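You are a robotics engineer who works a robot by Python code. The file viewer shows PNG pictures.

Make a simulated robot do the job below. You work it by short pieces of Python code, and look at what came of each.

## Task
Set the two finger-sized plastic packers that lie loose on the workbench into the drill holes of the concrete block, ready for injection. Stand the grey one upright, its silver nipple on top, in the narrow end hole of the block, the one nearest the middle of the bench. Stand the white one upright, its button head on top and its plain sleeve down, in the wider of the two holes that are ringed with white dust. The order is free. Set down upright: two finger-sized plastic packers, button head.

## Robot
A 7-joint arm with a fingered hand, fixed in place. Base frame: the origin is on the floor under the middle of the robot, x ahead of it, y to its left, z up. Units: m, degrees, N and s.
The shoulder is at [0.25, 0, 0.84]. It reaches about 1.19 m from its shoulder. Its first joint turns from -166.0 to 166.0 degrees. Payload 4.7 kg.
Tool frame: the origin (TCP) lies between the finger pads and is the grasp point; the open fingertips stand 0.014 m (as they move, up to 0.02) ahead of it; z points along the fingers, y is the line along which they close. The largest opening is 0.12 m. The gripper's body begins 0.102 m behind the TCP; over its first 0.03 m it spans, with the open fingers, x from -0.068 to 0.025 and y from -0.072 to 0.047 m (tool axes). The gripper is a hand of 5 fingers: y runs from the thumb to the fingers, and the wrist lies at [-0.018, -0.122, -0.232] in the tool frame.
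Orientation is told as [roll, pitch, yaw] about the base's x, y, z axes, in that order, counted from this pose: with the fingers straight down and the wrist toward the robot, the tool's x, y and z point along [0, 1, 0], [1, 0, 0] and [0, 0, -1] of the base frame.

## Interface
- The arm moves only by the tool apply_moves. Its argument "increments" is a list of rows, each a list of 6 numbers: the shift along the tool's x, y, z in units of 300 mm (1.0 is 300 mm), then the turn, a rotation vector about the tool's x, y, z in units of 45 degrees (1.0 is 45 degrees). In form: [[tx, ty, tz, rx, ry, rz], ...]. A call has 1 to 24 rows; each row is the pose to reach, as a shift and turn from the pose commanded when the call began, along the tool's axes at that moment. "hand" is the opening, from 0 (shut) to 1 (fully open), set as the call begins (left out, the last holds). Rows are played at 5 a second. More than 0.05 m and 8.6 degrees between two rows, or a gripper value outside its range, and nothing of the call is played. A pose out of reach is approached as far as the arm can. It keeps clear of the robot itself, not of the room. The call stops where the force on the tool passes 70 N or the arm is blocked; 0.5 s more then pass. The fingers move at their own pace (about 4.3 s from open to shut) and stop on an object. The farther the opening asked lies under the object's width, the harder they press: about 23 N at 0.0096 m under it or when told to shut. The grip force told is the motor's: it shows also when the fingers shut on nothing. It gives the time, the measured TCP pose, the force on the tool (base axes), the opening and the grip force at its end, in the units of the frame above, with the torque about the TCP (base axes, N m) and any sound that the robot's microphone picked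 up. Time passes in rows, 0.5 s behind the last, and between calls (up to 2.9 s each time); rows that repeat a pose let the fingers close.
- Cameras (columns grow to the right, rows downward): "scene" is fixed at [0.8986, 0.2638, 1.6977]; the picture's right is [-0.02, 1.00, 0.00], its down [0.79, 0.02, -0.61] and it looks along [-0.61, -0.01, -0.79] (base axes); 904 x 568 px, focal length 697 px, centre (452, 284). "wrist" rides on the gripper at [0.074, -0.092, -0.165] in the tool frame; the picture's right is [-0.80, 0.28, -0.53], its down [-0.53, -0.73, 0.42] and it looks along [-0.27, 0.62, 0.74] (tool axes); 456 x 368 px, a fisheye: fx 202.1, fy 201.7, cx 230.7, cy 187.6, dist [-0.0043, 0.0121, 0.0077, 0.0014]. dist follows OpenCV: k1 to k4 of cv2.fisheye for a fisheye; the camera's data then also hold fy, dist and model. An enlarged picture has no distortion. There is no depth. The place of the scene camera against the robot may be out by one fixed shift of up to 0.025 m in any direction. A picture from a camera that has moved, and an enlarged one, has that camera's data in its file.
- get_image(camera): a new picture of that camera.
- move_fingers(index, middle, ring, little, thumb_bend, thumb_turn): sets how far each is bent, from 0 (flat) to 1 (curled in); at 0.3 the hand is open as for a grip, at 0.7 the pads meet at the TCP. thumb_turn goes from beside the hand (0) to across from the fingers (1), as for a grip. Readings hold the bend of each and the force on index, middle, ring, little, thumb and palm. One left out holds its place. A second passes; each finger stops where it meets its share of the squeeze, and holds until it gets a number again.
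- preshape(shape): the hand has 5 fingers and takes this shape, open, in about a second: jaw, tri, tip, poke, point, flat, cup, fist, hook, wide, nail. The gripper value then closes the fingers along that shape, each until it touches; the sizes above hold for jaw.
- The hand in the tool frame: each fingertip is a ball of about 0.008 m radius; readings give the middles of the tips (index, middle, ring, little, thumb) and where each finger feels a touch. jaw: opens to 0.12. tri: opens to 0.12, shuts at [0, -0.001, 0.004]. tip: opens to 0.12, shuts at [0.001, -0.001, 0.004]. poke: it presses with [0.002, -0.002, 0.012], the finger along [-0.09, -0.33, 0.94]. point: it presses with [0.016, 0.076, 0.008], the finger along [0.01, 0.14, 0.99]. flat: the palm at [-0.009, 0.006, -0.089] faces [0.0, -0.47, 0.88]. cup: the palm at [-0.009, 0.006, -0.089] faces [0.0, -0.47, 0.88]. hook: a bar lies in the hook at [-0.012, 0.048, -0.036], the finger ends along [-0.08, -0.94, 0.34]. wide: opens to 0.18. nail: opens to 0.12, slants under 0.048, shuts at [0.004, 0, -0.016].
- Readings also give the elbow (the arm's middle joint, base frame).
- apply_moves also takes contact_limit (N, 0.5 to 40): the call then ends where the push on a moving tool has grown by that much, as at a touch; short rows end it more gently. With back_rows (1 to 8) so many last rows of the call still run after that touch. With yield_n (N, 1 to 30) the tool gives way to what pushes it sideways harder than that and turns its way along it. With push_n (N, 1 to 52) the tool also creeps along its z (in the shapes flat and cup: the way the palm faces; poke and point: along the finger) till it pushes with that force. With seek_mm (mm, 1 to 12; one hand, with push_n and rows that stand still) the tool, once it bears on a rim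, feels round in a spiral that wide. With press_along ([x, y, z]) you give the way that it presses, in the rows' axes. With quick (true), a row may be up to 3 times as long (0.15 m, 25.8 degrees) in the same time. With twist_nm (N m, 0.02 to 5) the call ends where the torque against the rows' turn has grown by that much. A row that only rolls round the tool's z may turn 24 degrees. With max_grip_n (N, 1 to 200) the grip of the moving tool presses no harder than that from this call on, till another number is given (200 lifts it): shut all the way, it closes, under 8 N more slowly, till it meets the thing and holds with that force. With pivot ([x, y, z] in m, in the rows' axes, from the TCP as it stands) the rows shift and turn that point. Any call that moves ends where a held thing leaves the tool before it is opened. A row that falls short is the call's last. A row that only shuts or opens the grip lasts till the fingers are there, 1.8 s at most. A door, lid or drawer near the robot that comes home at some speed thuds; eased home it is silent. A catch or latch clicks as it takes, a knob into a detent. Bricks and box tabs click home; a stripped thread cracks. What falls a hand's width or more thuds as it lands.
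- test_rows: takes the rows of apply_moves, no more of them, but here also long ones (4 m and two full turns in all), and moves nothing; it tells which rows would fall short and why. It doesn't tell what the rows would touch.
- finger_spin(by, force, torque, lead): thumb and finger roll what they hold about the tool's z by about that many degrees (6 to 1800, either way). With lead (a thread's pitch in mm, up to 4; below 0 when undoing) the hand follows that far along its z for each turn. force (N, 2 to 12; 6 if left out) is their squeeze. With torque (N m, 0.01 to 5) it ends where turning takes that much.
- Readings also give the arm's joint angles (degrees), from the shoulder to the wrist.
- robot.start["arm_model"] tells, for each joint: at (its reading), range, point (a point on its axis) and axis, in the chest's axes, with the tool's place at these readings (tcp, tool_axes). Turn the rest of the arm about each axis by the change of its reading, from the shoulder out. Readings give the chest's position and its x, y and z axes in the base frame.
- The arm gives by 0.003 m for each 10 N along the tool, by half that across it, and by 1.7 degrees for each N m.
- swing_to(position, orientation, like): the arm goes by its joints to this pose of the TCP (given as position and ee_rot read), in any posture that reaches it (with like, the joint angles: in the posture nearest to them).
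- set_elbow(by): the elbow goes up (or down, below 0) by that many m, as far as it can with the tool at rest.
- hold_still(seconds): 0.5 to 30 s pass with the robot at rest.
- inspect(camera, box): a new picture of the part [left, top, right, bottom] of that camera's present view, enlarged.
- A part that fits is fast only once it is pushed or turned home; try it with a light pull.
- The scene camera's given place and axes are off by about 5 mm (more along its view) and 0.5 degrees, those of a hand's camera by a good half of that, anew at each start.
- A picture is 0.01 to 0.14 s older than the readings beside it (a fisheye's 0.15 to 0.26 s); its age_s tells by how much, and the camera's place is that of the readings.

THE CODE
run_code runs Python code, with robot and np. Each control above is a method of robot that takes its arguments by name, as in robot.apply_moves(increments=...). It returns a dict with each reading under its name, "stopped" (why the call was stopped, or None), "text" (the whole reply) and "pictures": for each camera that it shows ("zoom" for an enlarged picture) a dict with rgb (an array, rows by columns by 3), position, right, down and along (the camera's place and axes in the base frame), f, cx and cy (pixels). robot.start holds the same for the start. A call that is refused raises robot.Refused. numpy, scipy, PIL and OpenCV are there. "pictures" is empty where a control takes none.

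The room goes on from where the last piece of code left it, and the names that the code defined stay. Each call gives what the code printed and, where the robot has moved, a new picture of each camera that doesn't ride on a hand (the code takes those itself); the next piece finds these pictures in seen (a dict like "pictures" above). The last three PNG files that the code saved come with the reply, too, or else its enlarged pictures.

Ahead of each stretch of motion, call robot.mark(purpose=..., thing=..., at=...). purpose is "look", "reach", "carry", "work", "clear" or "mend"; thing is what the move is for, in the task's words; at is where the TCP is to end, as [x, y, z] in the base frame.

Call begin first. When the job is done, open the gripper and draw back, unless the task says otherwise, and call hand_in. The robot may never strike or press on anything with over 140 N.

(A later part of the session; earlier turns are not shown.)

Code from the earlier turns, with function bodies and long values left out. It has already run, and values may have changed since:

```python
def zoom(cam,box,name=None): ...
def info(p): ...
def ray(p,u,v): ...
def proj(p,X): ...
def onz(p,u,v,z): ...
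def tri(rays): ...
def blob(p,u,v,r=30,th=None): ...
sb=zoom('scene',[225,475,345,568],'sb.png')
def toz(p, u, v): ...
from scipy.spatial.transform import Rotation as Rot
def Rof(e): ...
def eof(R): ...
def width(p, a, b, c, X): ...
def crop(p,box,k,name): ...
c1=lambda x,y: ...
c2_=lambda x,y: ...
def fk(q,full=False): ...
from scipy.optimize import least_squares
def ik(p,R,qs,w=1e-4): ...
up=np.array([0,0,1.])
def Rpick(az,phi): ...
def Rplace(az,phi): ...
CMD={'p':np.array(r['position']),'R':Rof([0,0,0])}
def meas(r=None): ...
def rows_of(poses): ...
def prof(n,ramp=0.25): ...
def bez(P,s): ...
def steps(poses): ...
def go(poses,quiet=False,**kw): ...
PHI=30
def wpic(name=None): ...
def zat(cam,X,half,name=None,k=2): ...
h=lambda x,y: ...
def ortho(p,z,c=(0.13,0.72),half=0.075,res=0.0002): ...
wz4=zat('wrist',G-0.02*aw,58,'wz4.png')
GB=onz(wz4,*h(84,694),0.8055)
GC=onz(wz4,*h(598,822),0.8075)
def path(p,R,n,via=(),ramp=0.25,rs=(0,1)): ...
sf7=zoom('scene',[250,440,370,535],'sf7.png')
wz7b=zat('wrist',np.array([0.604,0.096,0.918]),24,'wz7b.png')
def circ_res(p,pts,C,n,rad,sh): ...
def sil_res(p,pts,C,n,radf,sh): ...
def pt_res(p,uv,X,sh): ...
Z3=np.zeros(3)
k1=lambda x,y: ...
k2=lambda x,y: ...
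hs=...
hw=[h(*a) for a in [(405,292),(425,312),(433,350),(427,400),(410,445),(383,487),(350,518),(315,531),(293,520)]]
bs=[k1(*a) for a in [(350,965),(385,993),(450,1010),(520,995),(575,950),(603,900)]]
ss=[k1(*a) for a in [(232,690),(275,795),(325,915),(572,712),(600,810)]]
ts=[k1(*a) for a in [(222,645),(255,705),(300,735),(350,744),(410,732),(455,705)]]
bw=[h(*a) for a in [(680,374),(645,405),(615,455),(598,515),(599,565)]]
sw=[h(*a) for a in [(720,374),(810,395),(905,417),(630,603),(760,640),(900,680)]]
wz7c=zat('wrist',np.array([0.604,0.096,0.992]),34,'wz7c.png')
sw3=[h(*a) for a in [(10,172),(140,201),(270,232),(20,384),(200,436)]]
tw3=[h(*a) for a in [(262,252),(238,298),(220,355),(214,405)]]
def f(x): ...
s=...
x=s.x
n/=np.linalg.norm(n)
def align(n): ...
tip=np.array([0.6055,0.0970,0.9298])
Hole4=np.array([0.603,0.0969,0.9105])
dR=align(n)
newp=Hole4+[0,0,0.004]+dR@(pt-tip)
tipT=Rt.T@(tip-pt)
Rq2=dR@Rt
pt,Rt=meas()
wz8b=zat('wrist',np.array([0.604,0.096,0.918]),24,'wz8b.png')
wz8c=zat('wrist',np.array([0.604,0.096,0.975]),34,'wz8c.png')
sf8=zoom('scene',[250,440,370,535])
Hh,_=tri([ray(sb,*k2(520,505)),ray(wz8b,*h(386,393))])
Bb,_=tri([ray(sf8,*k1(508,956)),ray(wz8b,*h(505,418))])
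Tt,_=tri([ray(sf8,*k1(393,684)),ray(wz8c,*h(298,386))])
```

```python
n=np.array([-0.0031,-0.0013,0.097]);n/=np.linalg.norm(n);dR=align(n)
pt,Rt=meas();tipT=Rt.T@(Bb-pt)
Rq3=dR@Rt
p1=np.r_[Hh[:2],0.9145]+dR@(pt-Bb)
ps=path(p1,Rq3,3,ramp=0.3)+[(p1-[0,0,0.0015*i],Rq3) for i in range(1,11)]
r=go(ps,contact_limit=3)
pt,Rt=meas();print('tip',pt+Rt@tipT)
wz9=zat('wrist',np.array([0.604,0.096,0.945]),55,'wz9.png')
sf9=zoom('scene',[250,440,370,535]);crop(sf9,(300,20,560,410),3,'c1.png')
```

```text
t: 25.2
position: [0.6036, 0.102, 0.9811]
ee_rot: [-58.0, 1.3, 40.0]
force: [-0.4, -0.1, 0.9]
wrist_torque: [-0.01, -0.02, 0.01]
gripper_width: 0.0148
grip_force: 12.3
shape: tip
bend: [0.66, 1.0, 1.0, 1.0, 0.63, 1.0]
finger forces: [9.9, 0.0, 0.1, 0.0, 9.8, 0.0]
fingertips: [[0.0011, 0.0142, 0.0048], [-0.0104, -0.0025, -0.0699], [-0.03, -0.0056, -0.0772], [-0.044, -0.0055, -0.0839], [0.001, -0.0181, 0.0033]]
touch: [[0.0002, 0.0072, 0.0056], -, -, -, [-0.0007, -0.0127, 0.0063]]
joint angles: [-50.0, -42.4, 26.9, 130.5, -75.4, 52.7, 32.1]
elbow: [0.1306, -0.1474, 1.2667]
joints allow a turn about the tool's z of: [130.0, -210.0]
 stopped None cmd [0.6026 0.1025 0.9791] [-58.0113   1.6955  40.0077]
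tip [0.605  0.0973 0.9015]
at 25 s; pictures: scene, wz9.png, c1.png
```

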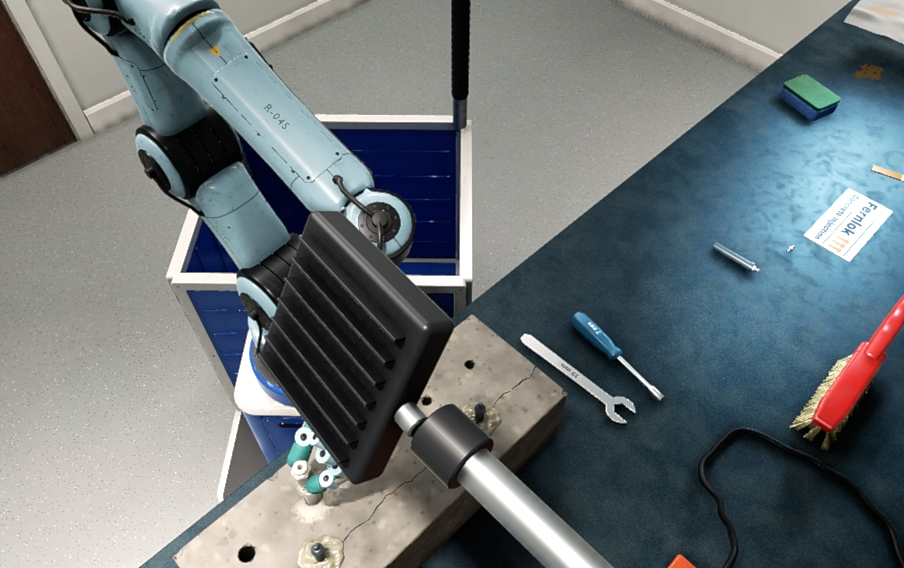

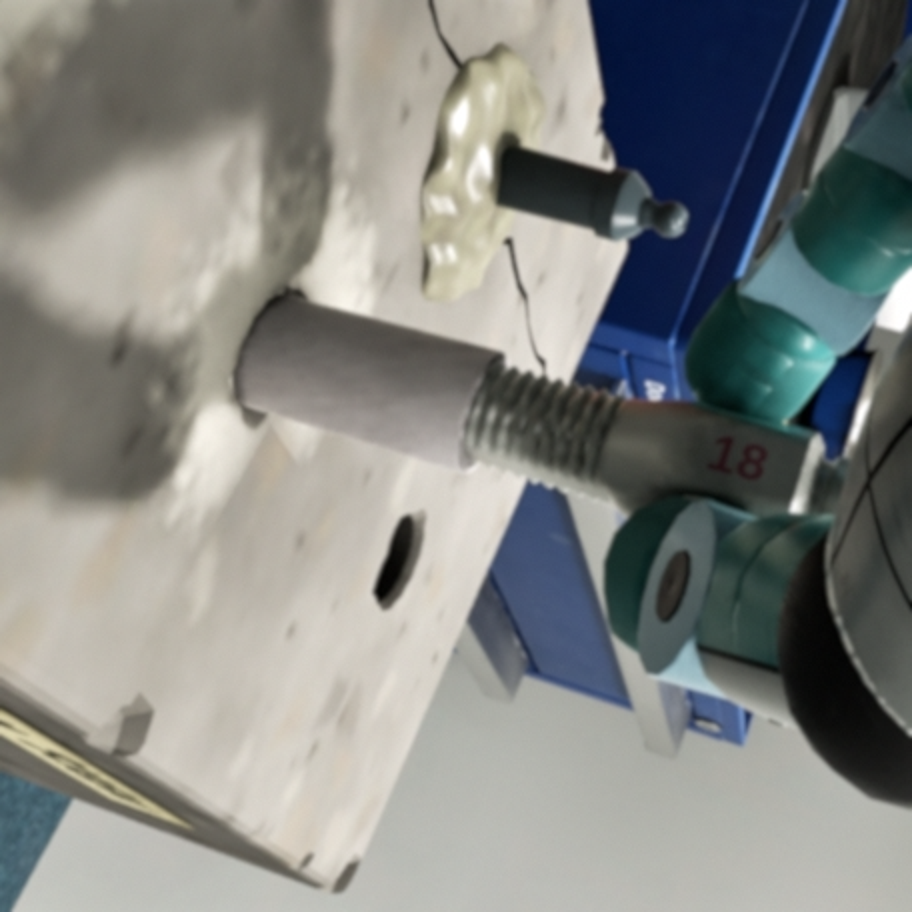

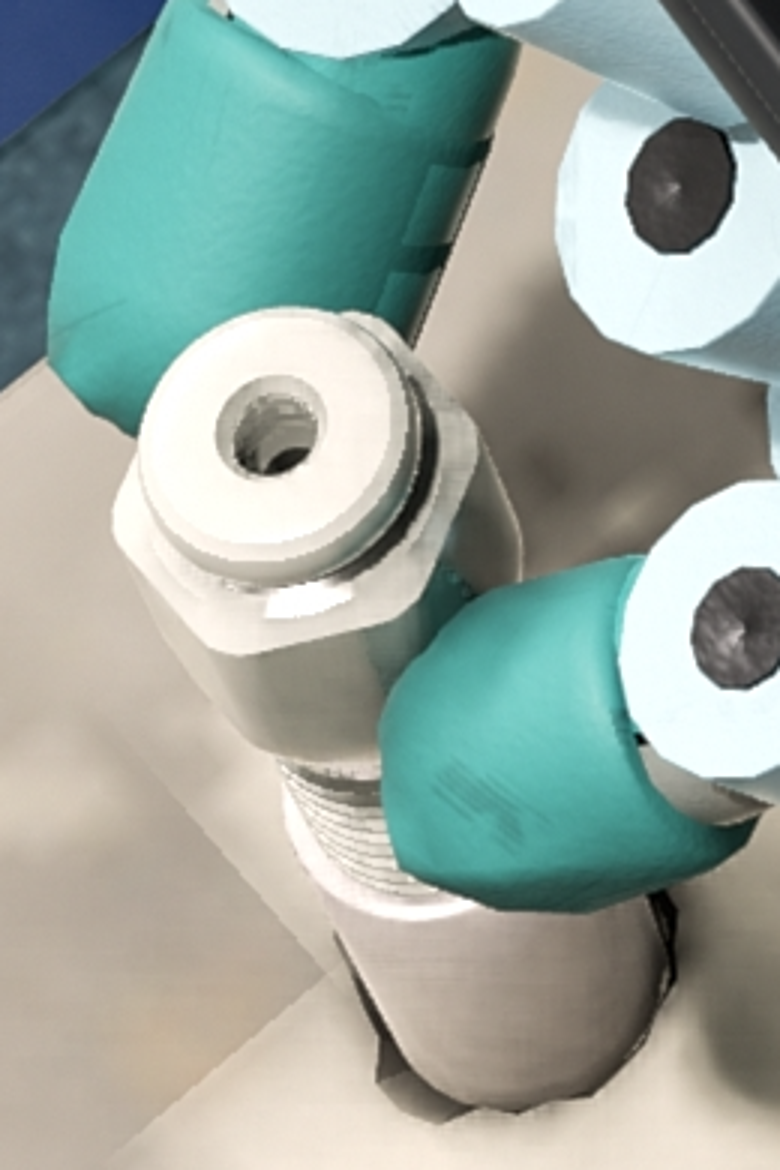

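```python
print('head',onz(sf9,*k1(271,425),0.9015+0.097)-Hh)
p1=CMD['p'].copy()
dz=np.cumsum([0.002]+[0.003]*7+[0.002]*4+[0.0016]*12)
r=go([(p1-[0,0,d],Rq3) for d in dz],contact_limit=4)
pt,Rt=meas();print('tip',pt+Rt@tipT)
wz10=zat('wrist',np.array([0.604,0.096,0.935]),50,'wz10.png')
sf10=zoom('scene',[250,440,370,535],'sf10.png')
```

```text
head [ 0.0012 -0.0005  0.0892]
t: 28.4
position: [0.6032, 0.1034, 0.9504]
ee_rot: [-57.9, 1.4, 39.9]
force: [-0.7, 0.0, -1.7]
wrist_torque: [0.0, 0.0, 0.03]
gripper_width: 0.0153
grip_force: 11.5
shape: tip
bend: [0.66, 1.0, 1.0, 1.0, 0.63, 1.0]
finger forces: [10.0, 0.1, 0.0, 0.0, 9.4, 0.1]
fingertips: [[0.0011, 0.0142, 0.0048], [-0.0104, -0.0025, -0.0699], [-0.03, -0.0056, -0.0772], [-0.044, -0.0055, -0.0839], [0.001, -0.0181, 0.0033]]
touch: [[-0.0002, 0.0081, 0.0058], -, -, -, [-0.0007, -0.0122, 0.006]]
joint angles: [-50.1, -42.6, 30.0, 131.8, -78.4, 51.8, 37.2]
elbow: [0.1361, -0.135, 1.2702]
joints allow a turn about the tool's z of: [130.0, -220.0]
 stopped stopped in row 14: the force on the tool changed by as much as was asked; the commanded pose now lies on the row's line, as far along as the tool got cmd [0.6032 0.1034 0.9504] [-57.9   1.4  39.9]
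tip [0.6043 0.0987 0.8708]
at 28 s; pictures: scene, wz10.png, sf10.png
```

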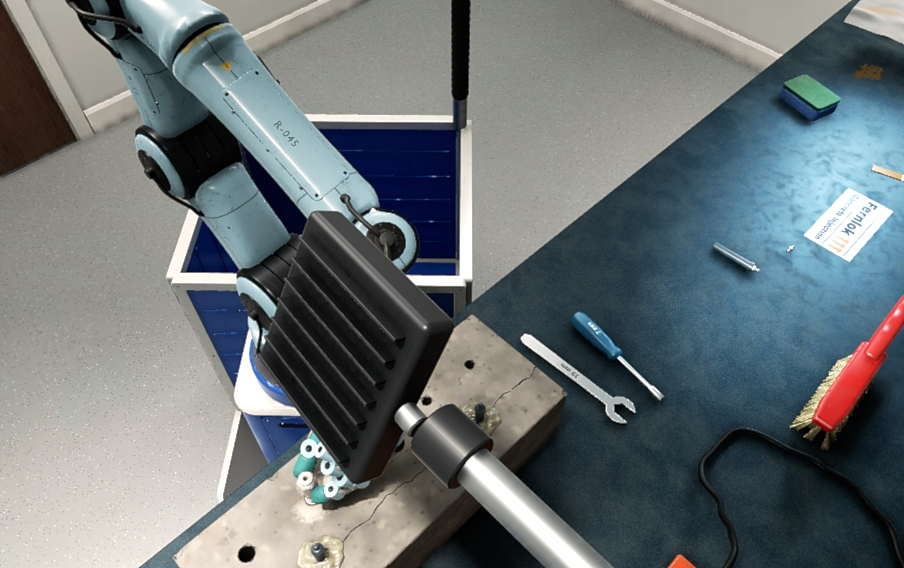

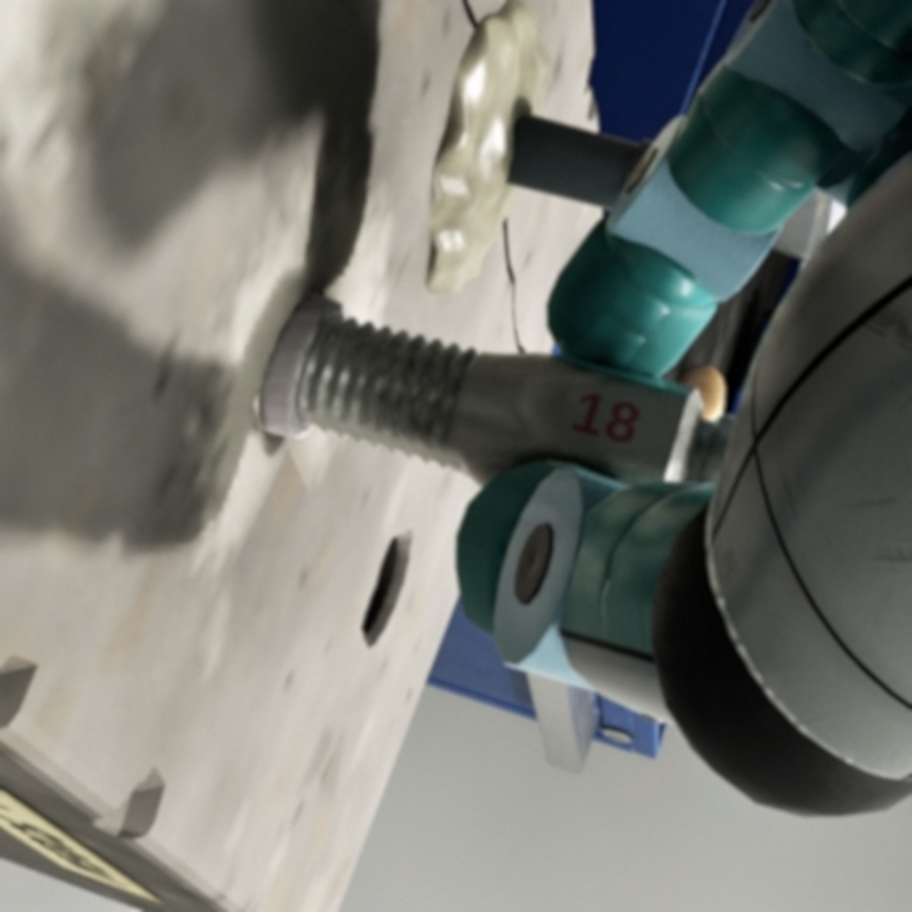

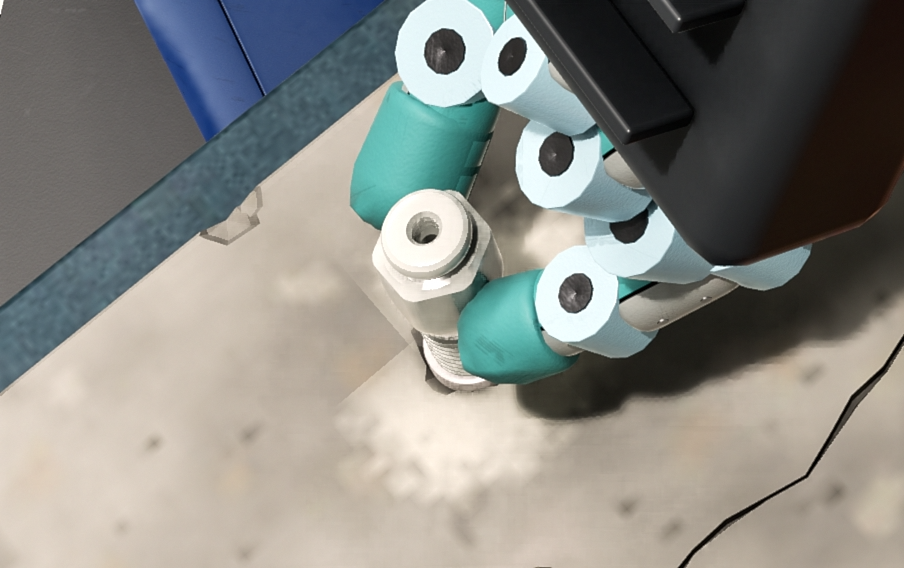

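```python
robot.mark(purpose='work',thing='white packer',at=[0.6032,0.1034,0.949])
p1=CMD['p'].copy();R1=CMD['R'].copy()
r=go([(p1-[0,0,0.0008*i],R1) for i in range(1,11)],contact_limit=8)
pt,Rt=meas();print('tip',pt+Rt@tipT)
wz11=zat('wrist',np.array([0.604,0.096,0.935]),50,'wz11.png')
sf11=zoom('scene',[250,440,370,535],'sf11.png')
```

```text
t: 30.7
position: [0.6041, 0.1046, 0.9467]
ee_rot: [-58.0, 1.3, 40.0]
force: [-1.2, 1.9, 6.3]
wrist_torque: [-0.04, 0.03, -0.03]
gripper_width: 0.0153
grip_force: 11.3
shape: tip
bend: [0.66, 1.0, 1.0, 1.0, 0.63, 1.0]
finger forces: [9.7, 0.0, 0.0, 0.0, 10.2, 0.0]
fingertips: [[0.001, 0.0131, 0.0051], [-0.0104, -0.0025, -0.0699], [-0.03, -0.0056, -0.0772], [-0.044, -0.0055, -0.0839], [-0.0009, -0.0179, 0.0033]]
touch: [[0.0001, 0.0079, 0.0065], -, -, -, [-0.0021, -0.0123, 0.0047]]
joint angles: [-50.2, -42.7, 30.7, 132.0, -79.3, 51.8, 38.5]
elbow: [0.138, -0.132, 1.268]
joints allow a turn about the tool's z of: [130.0, -220.0]
 stopped None cmd [0.6032 0.1034 0.9424] [-57.9   1.4  39.9]
tip [0.6055 0.0999 0.8671]
at 31 s; pictures: scene, wz11.png, sf11.png
```

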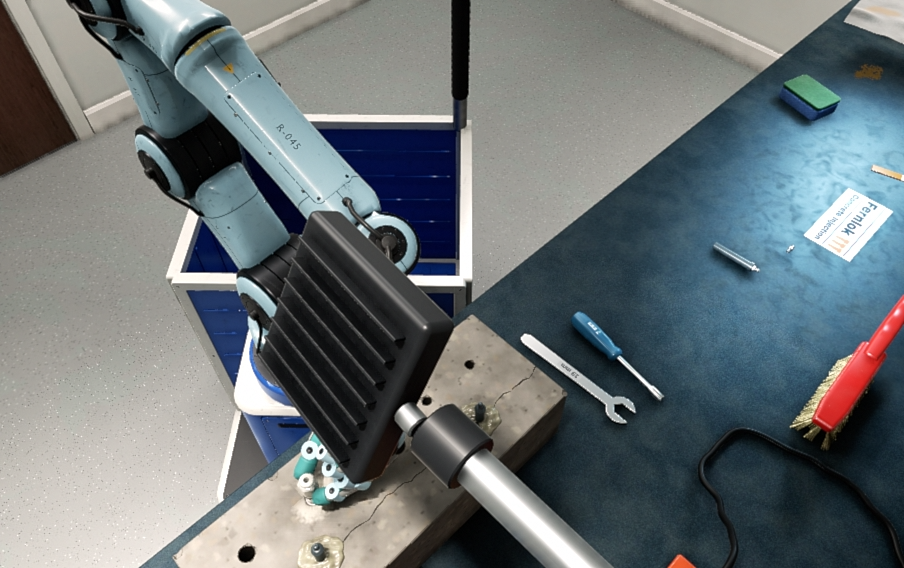

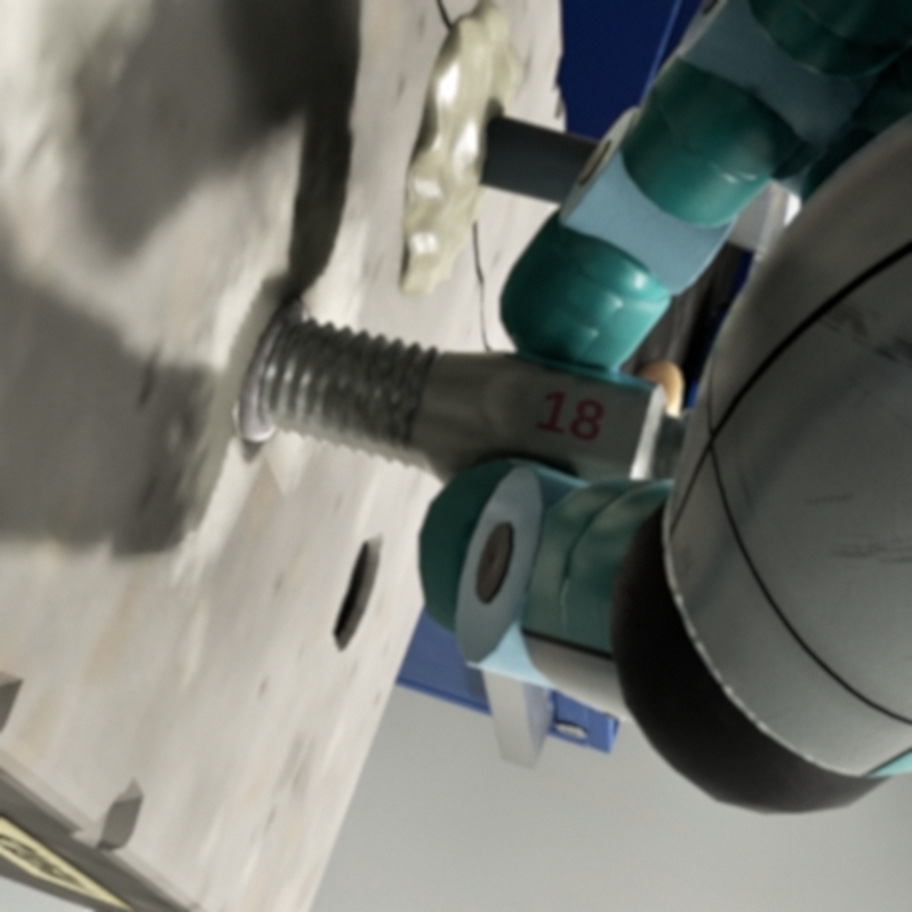

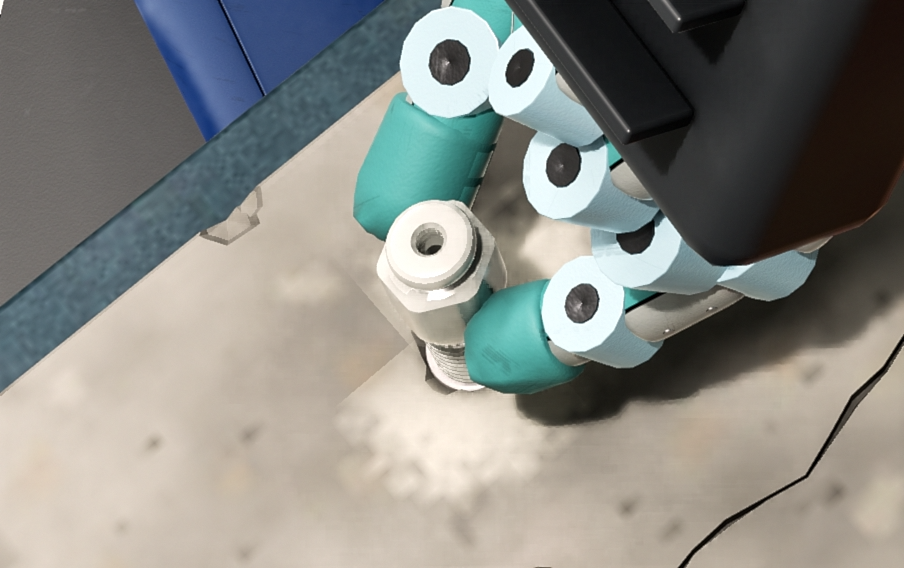

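```python
p1=CMD['p'].copy();R1=CMD['R'].copy()
r=go([(p1-[0,0,0.0008*i],R1) for i in range(0,10)],contact_limit=8,max_grip_n=20,hand=0)
pt,Rt=meas();print('tip',pt+Rt@tipT)
wz12=zat('wrist',np.array([0.604,0.096,0.935]),50,'wz12.png')
sf12=zoom('scene',[250,440,370,535],'sf12.png')
```

```text
t: 32.9
position: [0.5976, 0.1067, 0.9397]
ee_rot: [-57.6, 1.6, 39.9]
force: [-16.1, 9.7, -10.4]
wrist_torque: [0.08, 0.08, -0.11]
gripper_width: 0.0084
grip_force: 5.4
shape: tip
bend: [0.74, 0.99, 1.0, 1.0, 0.65, 1.0]
finger forces: [28.1, 0.1, 0.0, 0.1, 0.0, 0.1]
fingertips: [[0.0046, -0.0037, -0.0017], [-0.01, -0.0039, -0.0671], [-0.0296, -0.0069, -0.0754], [-0.0429, -0.0068, -0.082], [-0.0026, -0.0139, 0.0028]]
touch: [[-0.001, -0.005, 0.007], -, -, -, -]
joint angles: [-51.5, -42.6, 31.2, 132.2, -78.8, 52.6, 39.5]
elbow: [0.1422, -0.1349, 1.266]
joints allow a turn about the tool's z of: [130.0, -220.0]
 stopped stopped in row 8: the force on the tool changed by as much as was asked; the commanded pose now lies on the row's line, as far along as the tool got cmd [0.5976 0.1067 0.9397] [-57.6   1.6  39.9]
tip [0.5983 0.1021 0.8601]
at 33 s; pictures: scene, wz12.png, sf12.png
```

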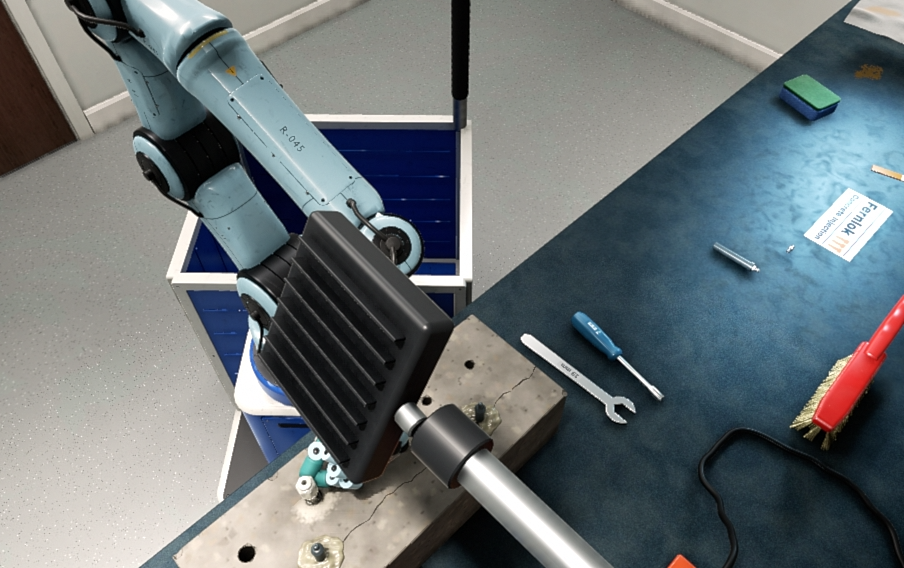

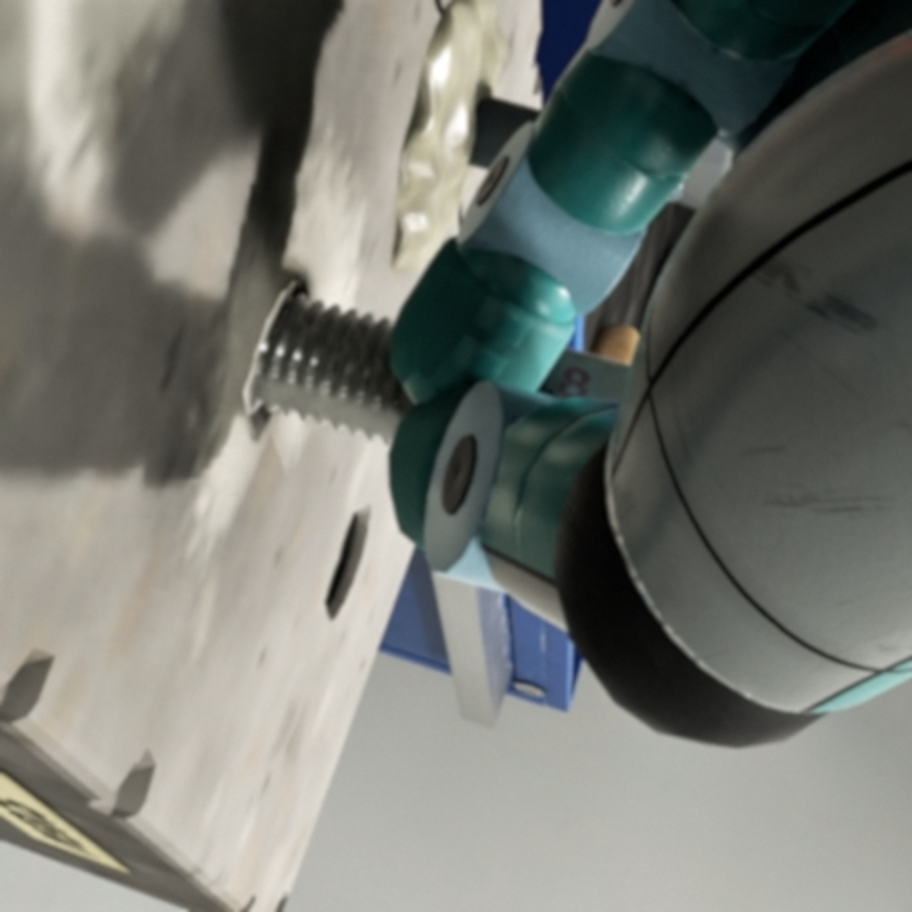

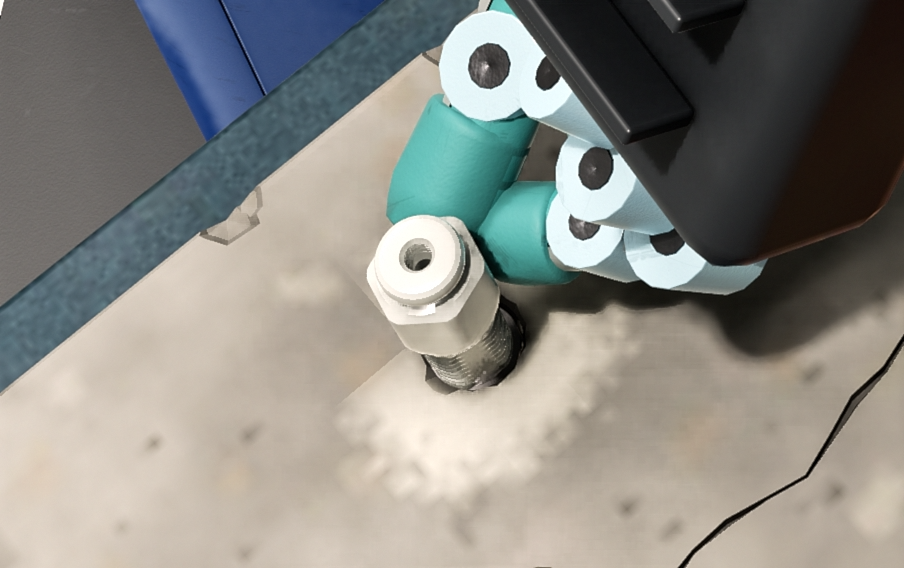

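```python
tg=CMD['p']+[-0.012,0.010,0.0]
robot.mark(purpose='mend',thing='white packer',at=[float(a) for a in tg])
r=go(path(tg,CMD['R'],3,ramp=0.3))
wz13=zat('wrist',np.array([0.604,0.096,0.93]),45,'wz13.png')
sf13=zoom('scene',[250,440,370,535],'sf13.png')
```

```text
t: 34.0
position: [0.592, 0.1127, 0.9436]
ee_rot: [-58.0, 1.4, 40.0]
force: [-0.4, 0.3, 0.4]
wrist_torque: [-0.01, -0.01, -0.03]
gripper_width: 0.0033
grip_force: 0.0
shape: tip
bend: [0.71, 0.96, 0.97, 0.98, 0.68, 1.0]
finger forces: [0.0, 0.1, 0.0, 0.1, 0.1, 0.0]
fingertips: [[0.0014, 0.0051, 0.004], [-0.0097, -0.0036, -0.0611], [-0.0289, -0.0076, -0.0708], [-0.0424, -0.009, -0.0772], [-0.0023, -0.0111, 0.0034]]
joint angles: [-54.1, -42.6, 31.0, 132.1, -78.1, 54.9, 39.8]
elbow: [0.1497, -0.1411, 1.2664]
joints allow a turn about the tool's z of: [120.0, -220.0]
 stopped stopped in row 3: the held thing left the tool; the commanded pose is now the measured one cmd [0.592  0.1127 0.9436] [-58.    1.4  40. ]
at 34 s; pictures: scene, wz13.png, sf13.png
```

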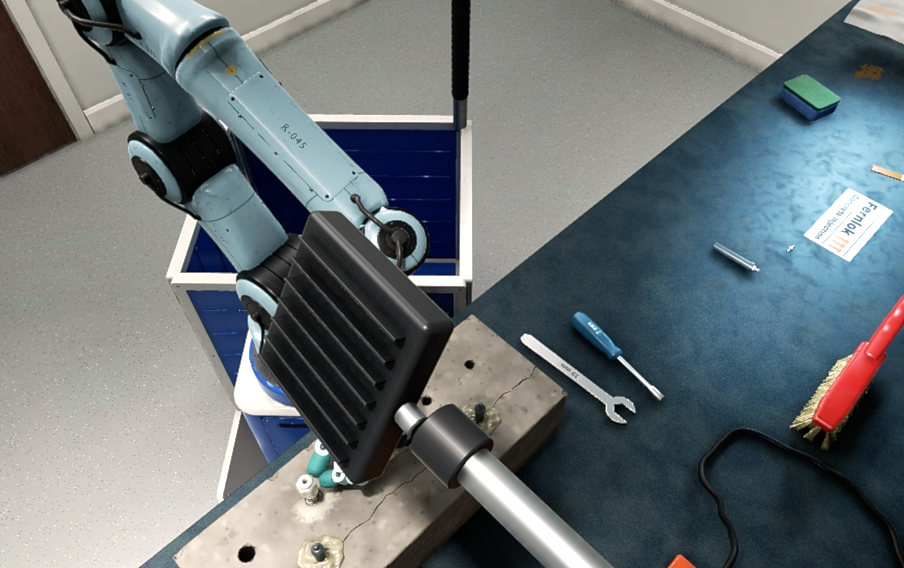

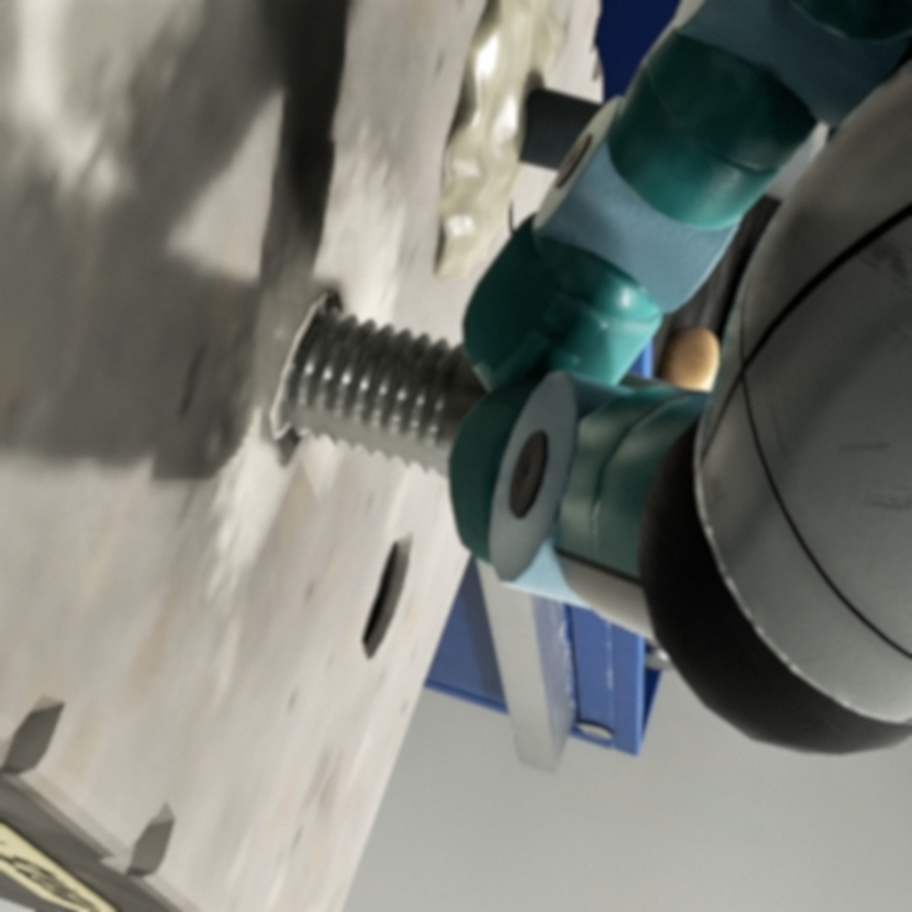

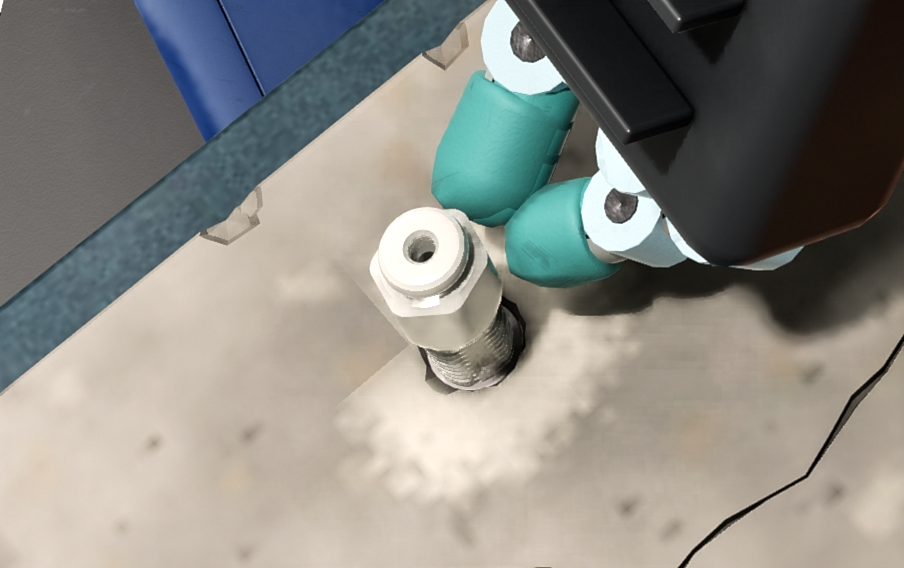

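```python
hd=onz(sf13,421,246,0.9635);print(hd)
Rpr=Rplace(-50,55)
mid=np.array([-0.0005,-0.003,0.004])
tg=np.r_[hd[:2]+[0.0005,0],0.9635+0.018]-Rpr@mid;print(tg)
robot.mark(purpose='work',thing='white packer',at=[float(tg[0]),float(tg[1]),0.977])
ps=path(tg,Rpr,7,via=[(0.588,0.117,0.995)],ramp=0.3);print(steps(ps))
r=go(ps)
wz14=zat('wrist',np.array([0.604,0.096,0.945]),45,'wz14.png')
sf14=zoom('scene',[250,440,370,535],'sf14.png')
```

```text
[0.606  0.0967 0.9635]
[0.6071 0.1007 0.9845]
(np.float64(0.011126801772654755), np.float64(4.513823967219069))
t: 36.1
position: [0.6083, 0.1004, 0.9839]
ee_rot: [-35.0, -0.2, 40.1]
force: [0.5, -0.9, 0.0]
wrist_torque: [0.0, -0.01, 0.0]
gripper_width: 0.0
grip_force: 2.7
shape: tip
bend: [0.7, 0.97, 0.99, 1.0, 0.71, 1.0]
finger forces: [0.0, 0.0, 0.1, 0.1, 0.0, 0.0]
fingertips: [[0.0017, 0.005, 0.0049], [-0.0101, -0.004, -0.0629], [-0.0295, -0.0087, -0.0729], [-0.0431, -0.0091, -0.0786], [-0.0002, -0.0096, 0.0033]]
joint angles: [-30.7, -39.3, 17.1, 129.2, -39.6, 33.8, 4.3]
elbow: [0.071, -0.1091, 1.2703]
joints allow a turn about the tool's z of: [160.0, 0.0]
 stopped None cmd [0.6071 0.1007 0.9845] [-35.   0.  40.]
at 36 s; pictures: scene, wz14.png, sf14.png
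```

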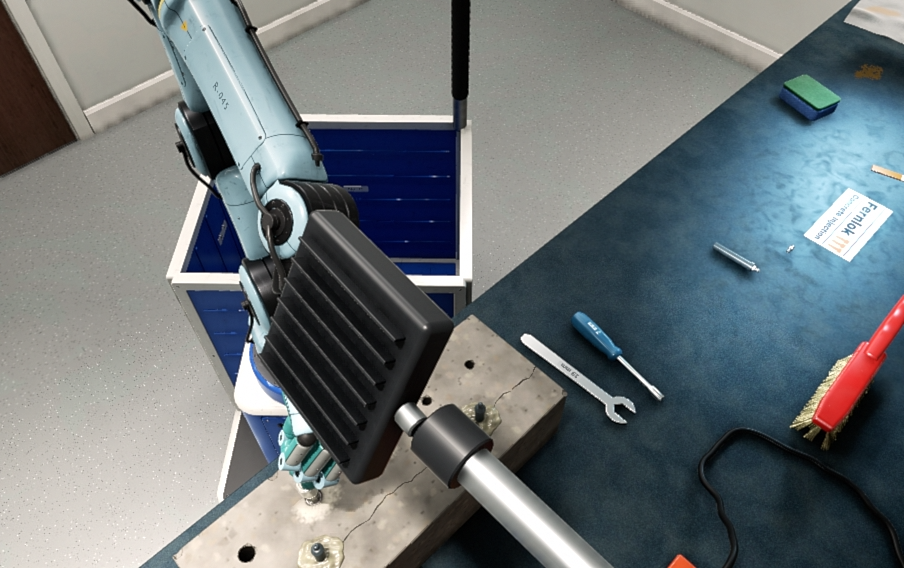

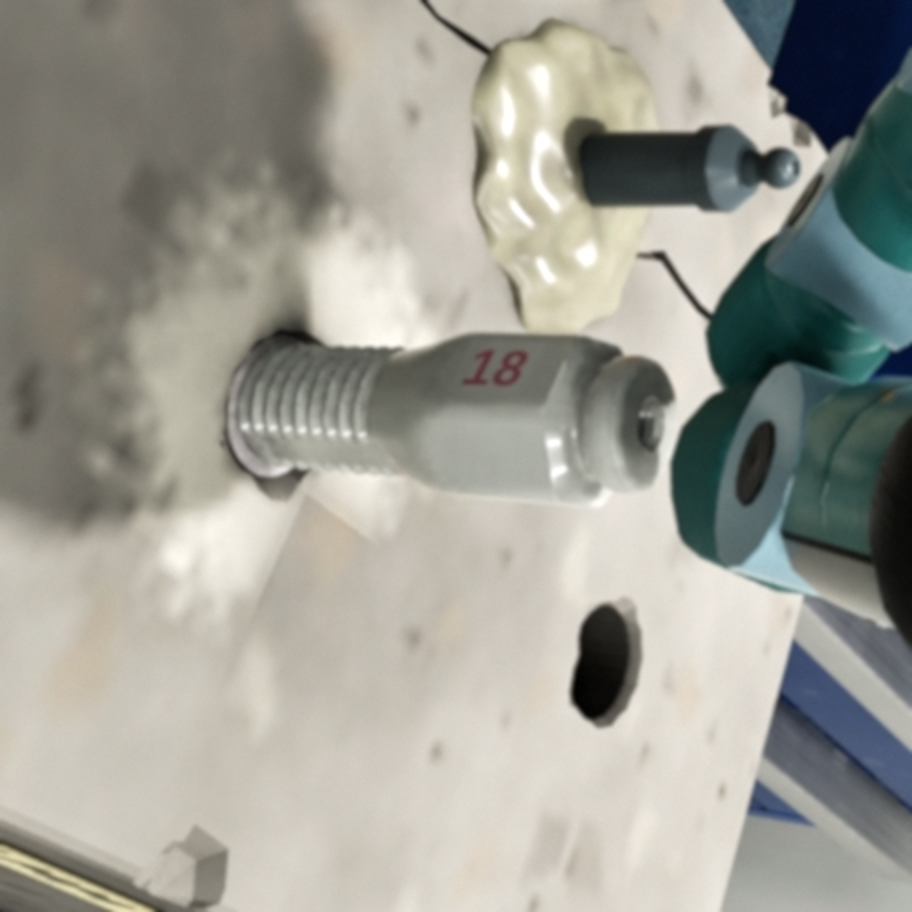

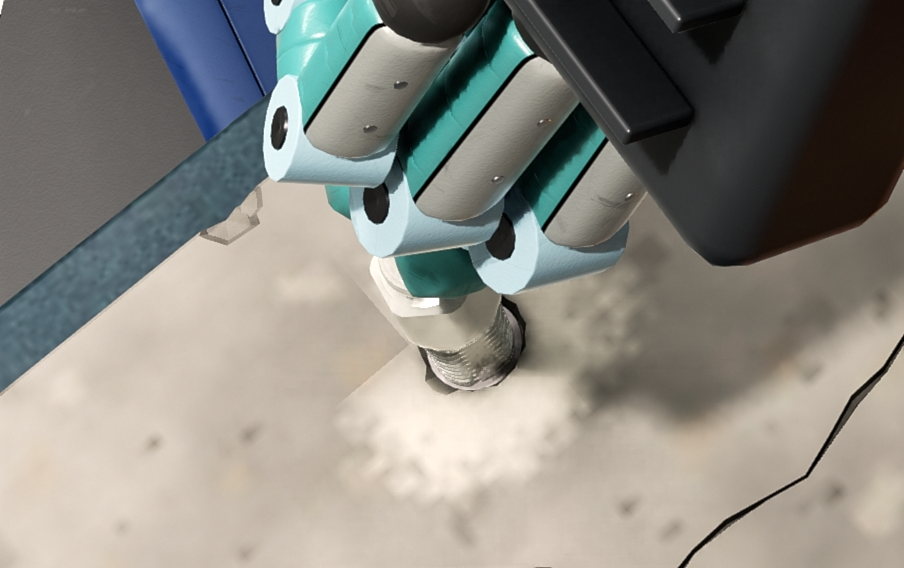

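```python
hd,e=tri([ray(sf13,421,246),ray(wz14,*h(652,423))]);print(hd,e)
pt,Rt=meas();m=pt+Rt@np.array([0.0007,-0.0023,0.004]);print(m)
dxy=np.r_[np.clip((hd-m)[:2],-0.004,0.004),0];print(dxy)
p1=CMD['p'].copy()
dz=np.cumsum([0.0015]*3+[0.001]*17)
r=go([(p1+dxy*min(1,(i+1)/3)-[0,0,d],Rpr) for i,d in enumerate(dz)],contact_limit=18)
wz15=zat('wrist',np.array([0.604,0.096,0.945]),45,'wz15.png')
sf15=zoom('scene',[250,440,370,535],'sf15.png')
```

```text
[0.6063 0.0964 0.9645] [np.float64(0.0005274747249121293), np.float64(0.0005274747249121379)]
[0.6077 0.0976 0.9802]
[-0.0014 -0.0012  0.    ]
t: 40.7
position: [0.6061, 0.1015, 0.9746]
ee_rot: [-35.2, -0.4, 40.1]
force: [0.6, 0.6, 4.3]
wrist_torque: [-0.02, -0.02, -0.01]
gripper_width: 0.0
grip_force: 19.7
shape: tip
bend: [0.7, 1.0, 1.0, 1.0, 0.7, 1.0]
finger forces: [0.0, 0.0, 0.0, 0.0, 0.1, 0.1]
fingertips: [[0.003, 0.0036, 0.0049], [-0.0095, -0.0023, -0.07], [-0.0305, -0.0047, -0.0781], [-0.044, -0.006, -0.0829], [-0.0022, -0.0074, 0.003]]
joint angles: [-31.4, -40.1, 18.2, 130.1, -41.6, 33.1, 6.7]
elbow: [0.0725, -0.107, 1.2681]
joints allow a turn about the tool's z of: [160.0, 0.0]
 stopped stopped in row 20: the force on the tool changed by as much as was asked; the commanded pose now lies on the row's line, as far along as the tool got cmd [0.6061 0.1015 0.9746] [-35.2  -0.4  40.1]
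at 41 s; pictures: scene, wz15.png, sf15.png
```

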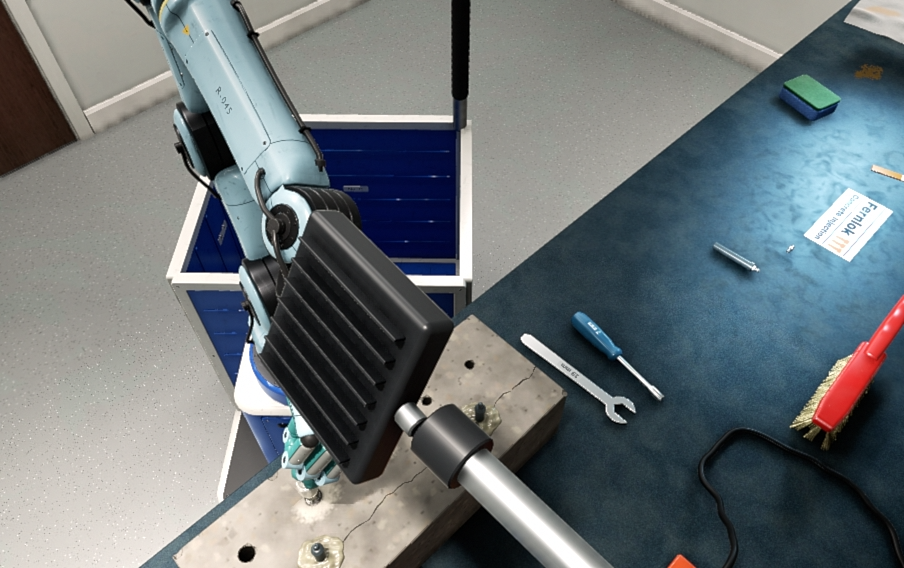

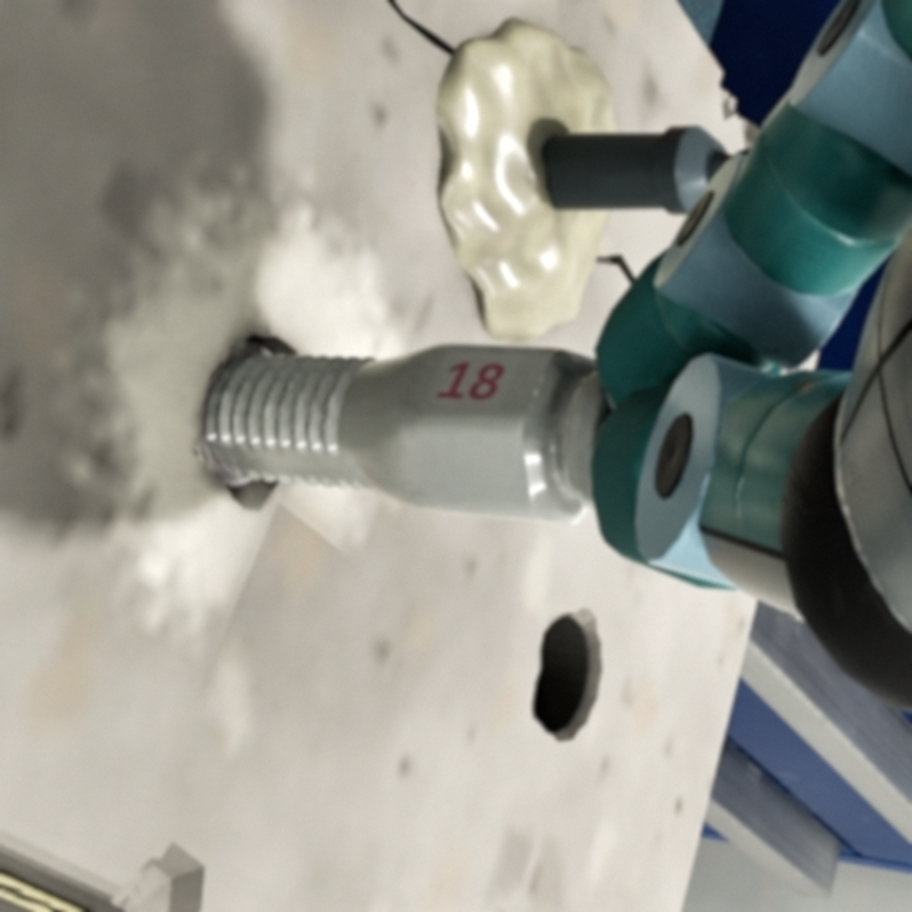

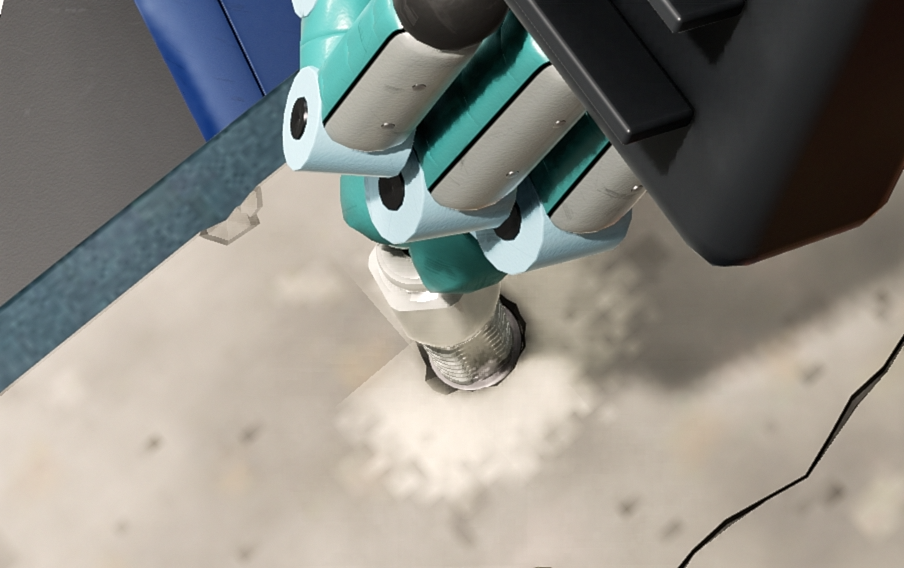

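```python
print('grey dia',width(wz4,h(105,646),h(480,730),h(75,741),GB),width(wz4,h(105,646),h(480,730),h(545,853),GC),'white',width(wz4,h(128,273),h(372,343),h(90,381),np.array([0.0757,0.7011,0.8085])))
AZG=45.3
ag=np.array([np.cos(np.radians(AZG)),np.sin(np.radians(AZG)),0]);ng=np.cross(up,ag)
GG=GC-0.0120*ag+0.001*ng;GG[2]=0.8155;print(GG,(GG-GB)@ag,(GG-GB)@ng)
Rg=Rot.from_rotvec(ag*np.radians(2.5)).as_matrix()@Rpick(AZG,PHI)
tg=np.r_[GG[:2],0.845]
ps=path(tg,Rg,24,via=[(0.575,0.135,1.13),(0.17,0.70,1.04)],ramp=0.22,rs=(0.04,0.95));print(steps(ps))
for p,R in ps[:10]: print(p,p+R@[0.074,-0.092,-0.165],p+R@[-0.018,-0.122,-0.232])
print(robot.test_rows(increments=rows_of(ps))['text'])
```

```text
grey dia 0.011755090983037928 0.011983920718754053 white 0.017034428462580253
[0.1662 0.7205 0.8155] 0.05673629238234906 0.0001956351411552466
(np.float64(0.04457420834533568), np.float64(6.408810447196463))
[0.6047 0.1031 0.9807] [0.4336 0.1625 1.0722] [0.4336 0.1147 1.1798]
[0.6    0.1088 0.9936] [0.4289 0.1682 1.0851] [0.4289 0.1204 1.1926]
[0.5898 0.1219 1.0099] [0.4192 0.1777 1.1044] [0.4219 0.1298 1.2119]
[0.5733 0.1438 1.0258] [0.4047 0.189  1.1292] [0.4159 0.1411 1.2362]
[0.5506 0.1743 1.0387] [0.3862 0.2062 1.1532] [0.408  0.1592 1.2589]
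[0.5247 0.2095 1.0473] [0.3669 0.2271 1.1736] [0.4003 0.1819 1.2771]
[0.4986 0.2454 1.0519] [0.3495 0.2492 1.1894] [0.3939 0.2068 1.2898]
[0.4725 0.2814 1.0536] [0.3339 0.2723 1.2015] [0.3889 0.2337 1.2981]
[0.4464 0.3176 1.0529] [0.3202 0.2964 1.2103] [0.3852 0.2624 1.3023]
[0.4204 0.3537 1.0501] [0.3082 0.3216 1.2161] [0.3823 0.293  1.3029]
every row is in reach
fingertips at the last pose, as now bent (base frame): [[0.159, 0.718, 0.843], [0.2, 0.747, 0.9], [0.217, 0.76, 0.897], [0.228, 0.769, 0.894], [0.171, 0.714, 0.841]]
at 41 s; pictures: scene
```

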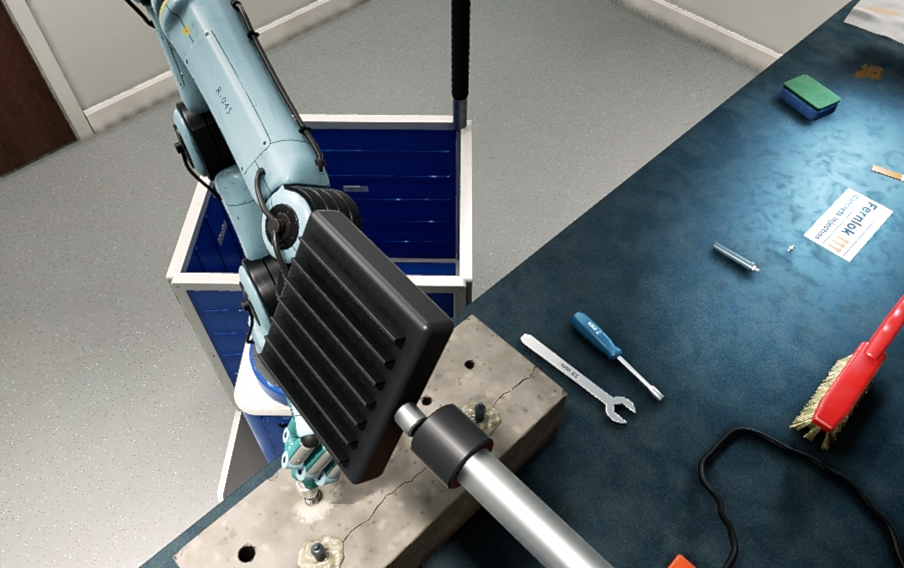

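```python
robot.mark(purpose='reach',thing='grey packer',at=[float(a) for a in GG])
r=go(ps,hand=0.026/0.12)
wz16=zat('wrist',GG-0.02*ag,55,'wz16.png')
sf16=zoom('scene',[250,440,370,535],'sf16.png')
```

```text
t: 46.3
position: [0.1656, 0.7191, 0.8437]
ee_rot: [30.5, -2.5, 135.2]
force: [-0.1, 0.6, 0.2]
wrist_torque: [-0.01, 0.03, -0.01]
gripper_width: 0.0298
grip_force: 0.0
shape: tip
bend: [0.59, 0.93, 0.95, 0.96, 0.6, 1.0]
finger forces: [0.1, 0.0, 0.0, 0.0, 0.0, 0.0]
fingertips: [[-0.0004, 0.0239, 0.0053], [-0.0098, -0.0055, -0.0558], [-0.0304, -0.0089, -0.065], [-0.0421, -0.0105, -0.0733], [0.0, -0.0225, 0.0029]]
joint angles: [-81.9, 29.1, 17.3, 70.9, 53.1, 69.5, -66.5]
elbow: [0.2926, 0.3237, 1.1902]
joints allow a turn about the tool's z of: [160.0, -70.0]
 stopped None cmd [0.1662 0.7205 0.845 ] [ 30.   -2.5 135.3]
at 46 s; pictures: scene, wz16.png, sf16.png
```

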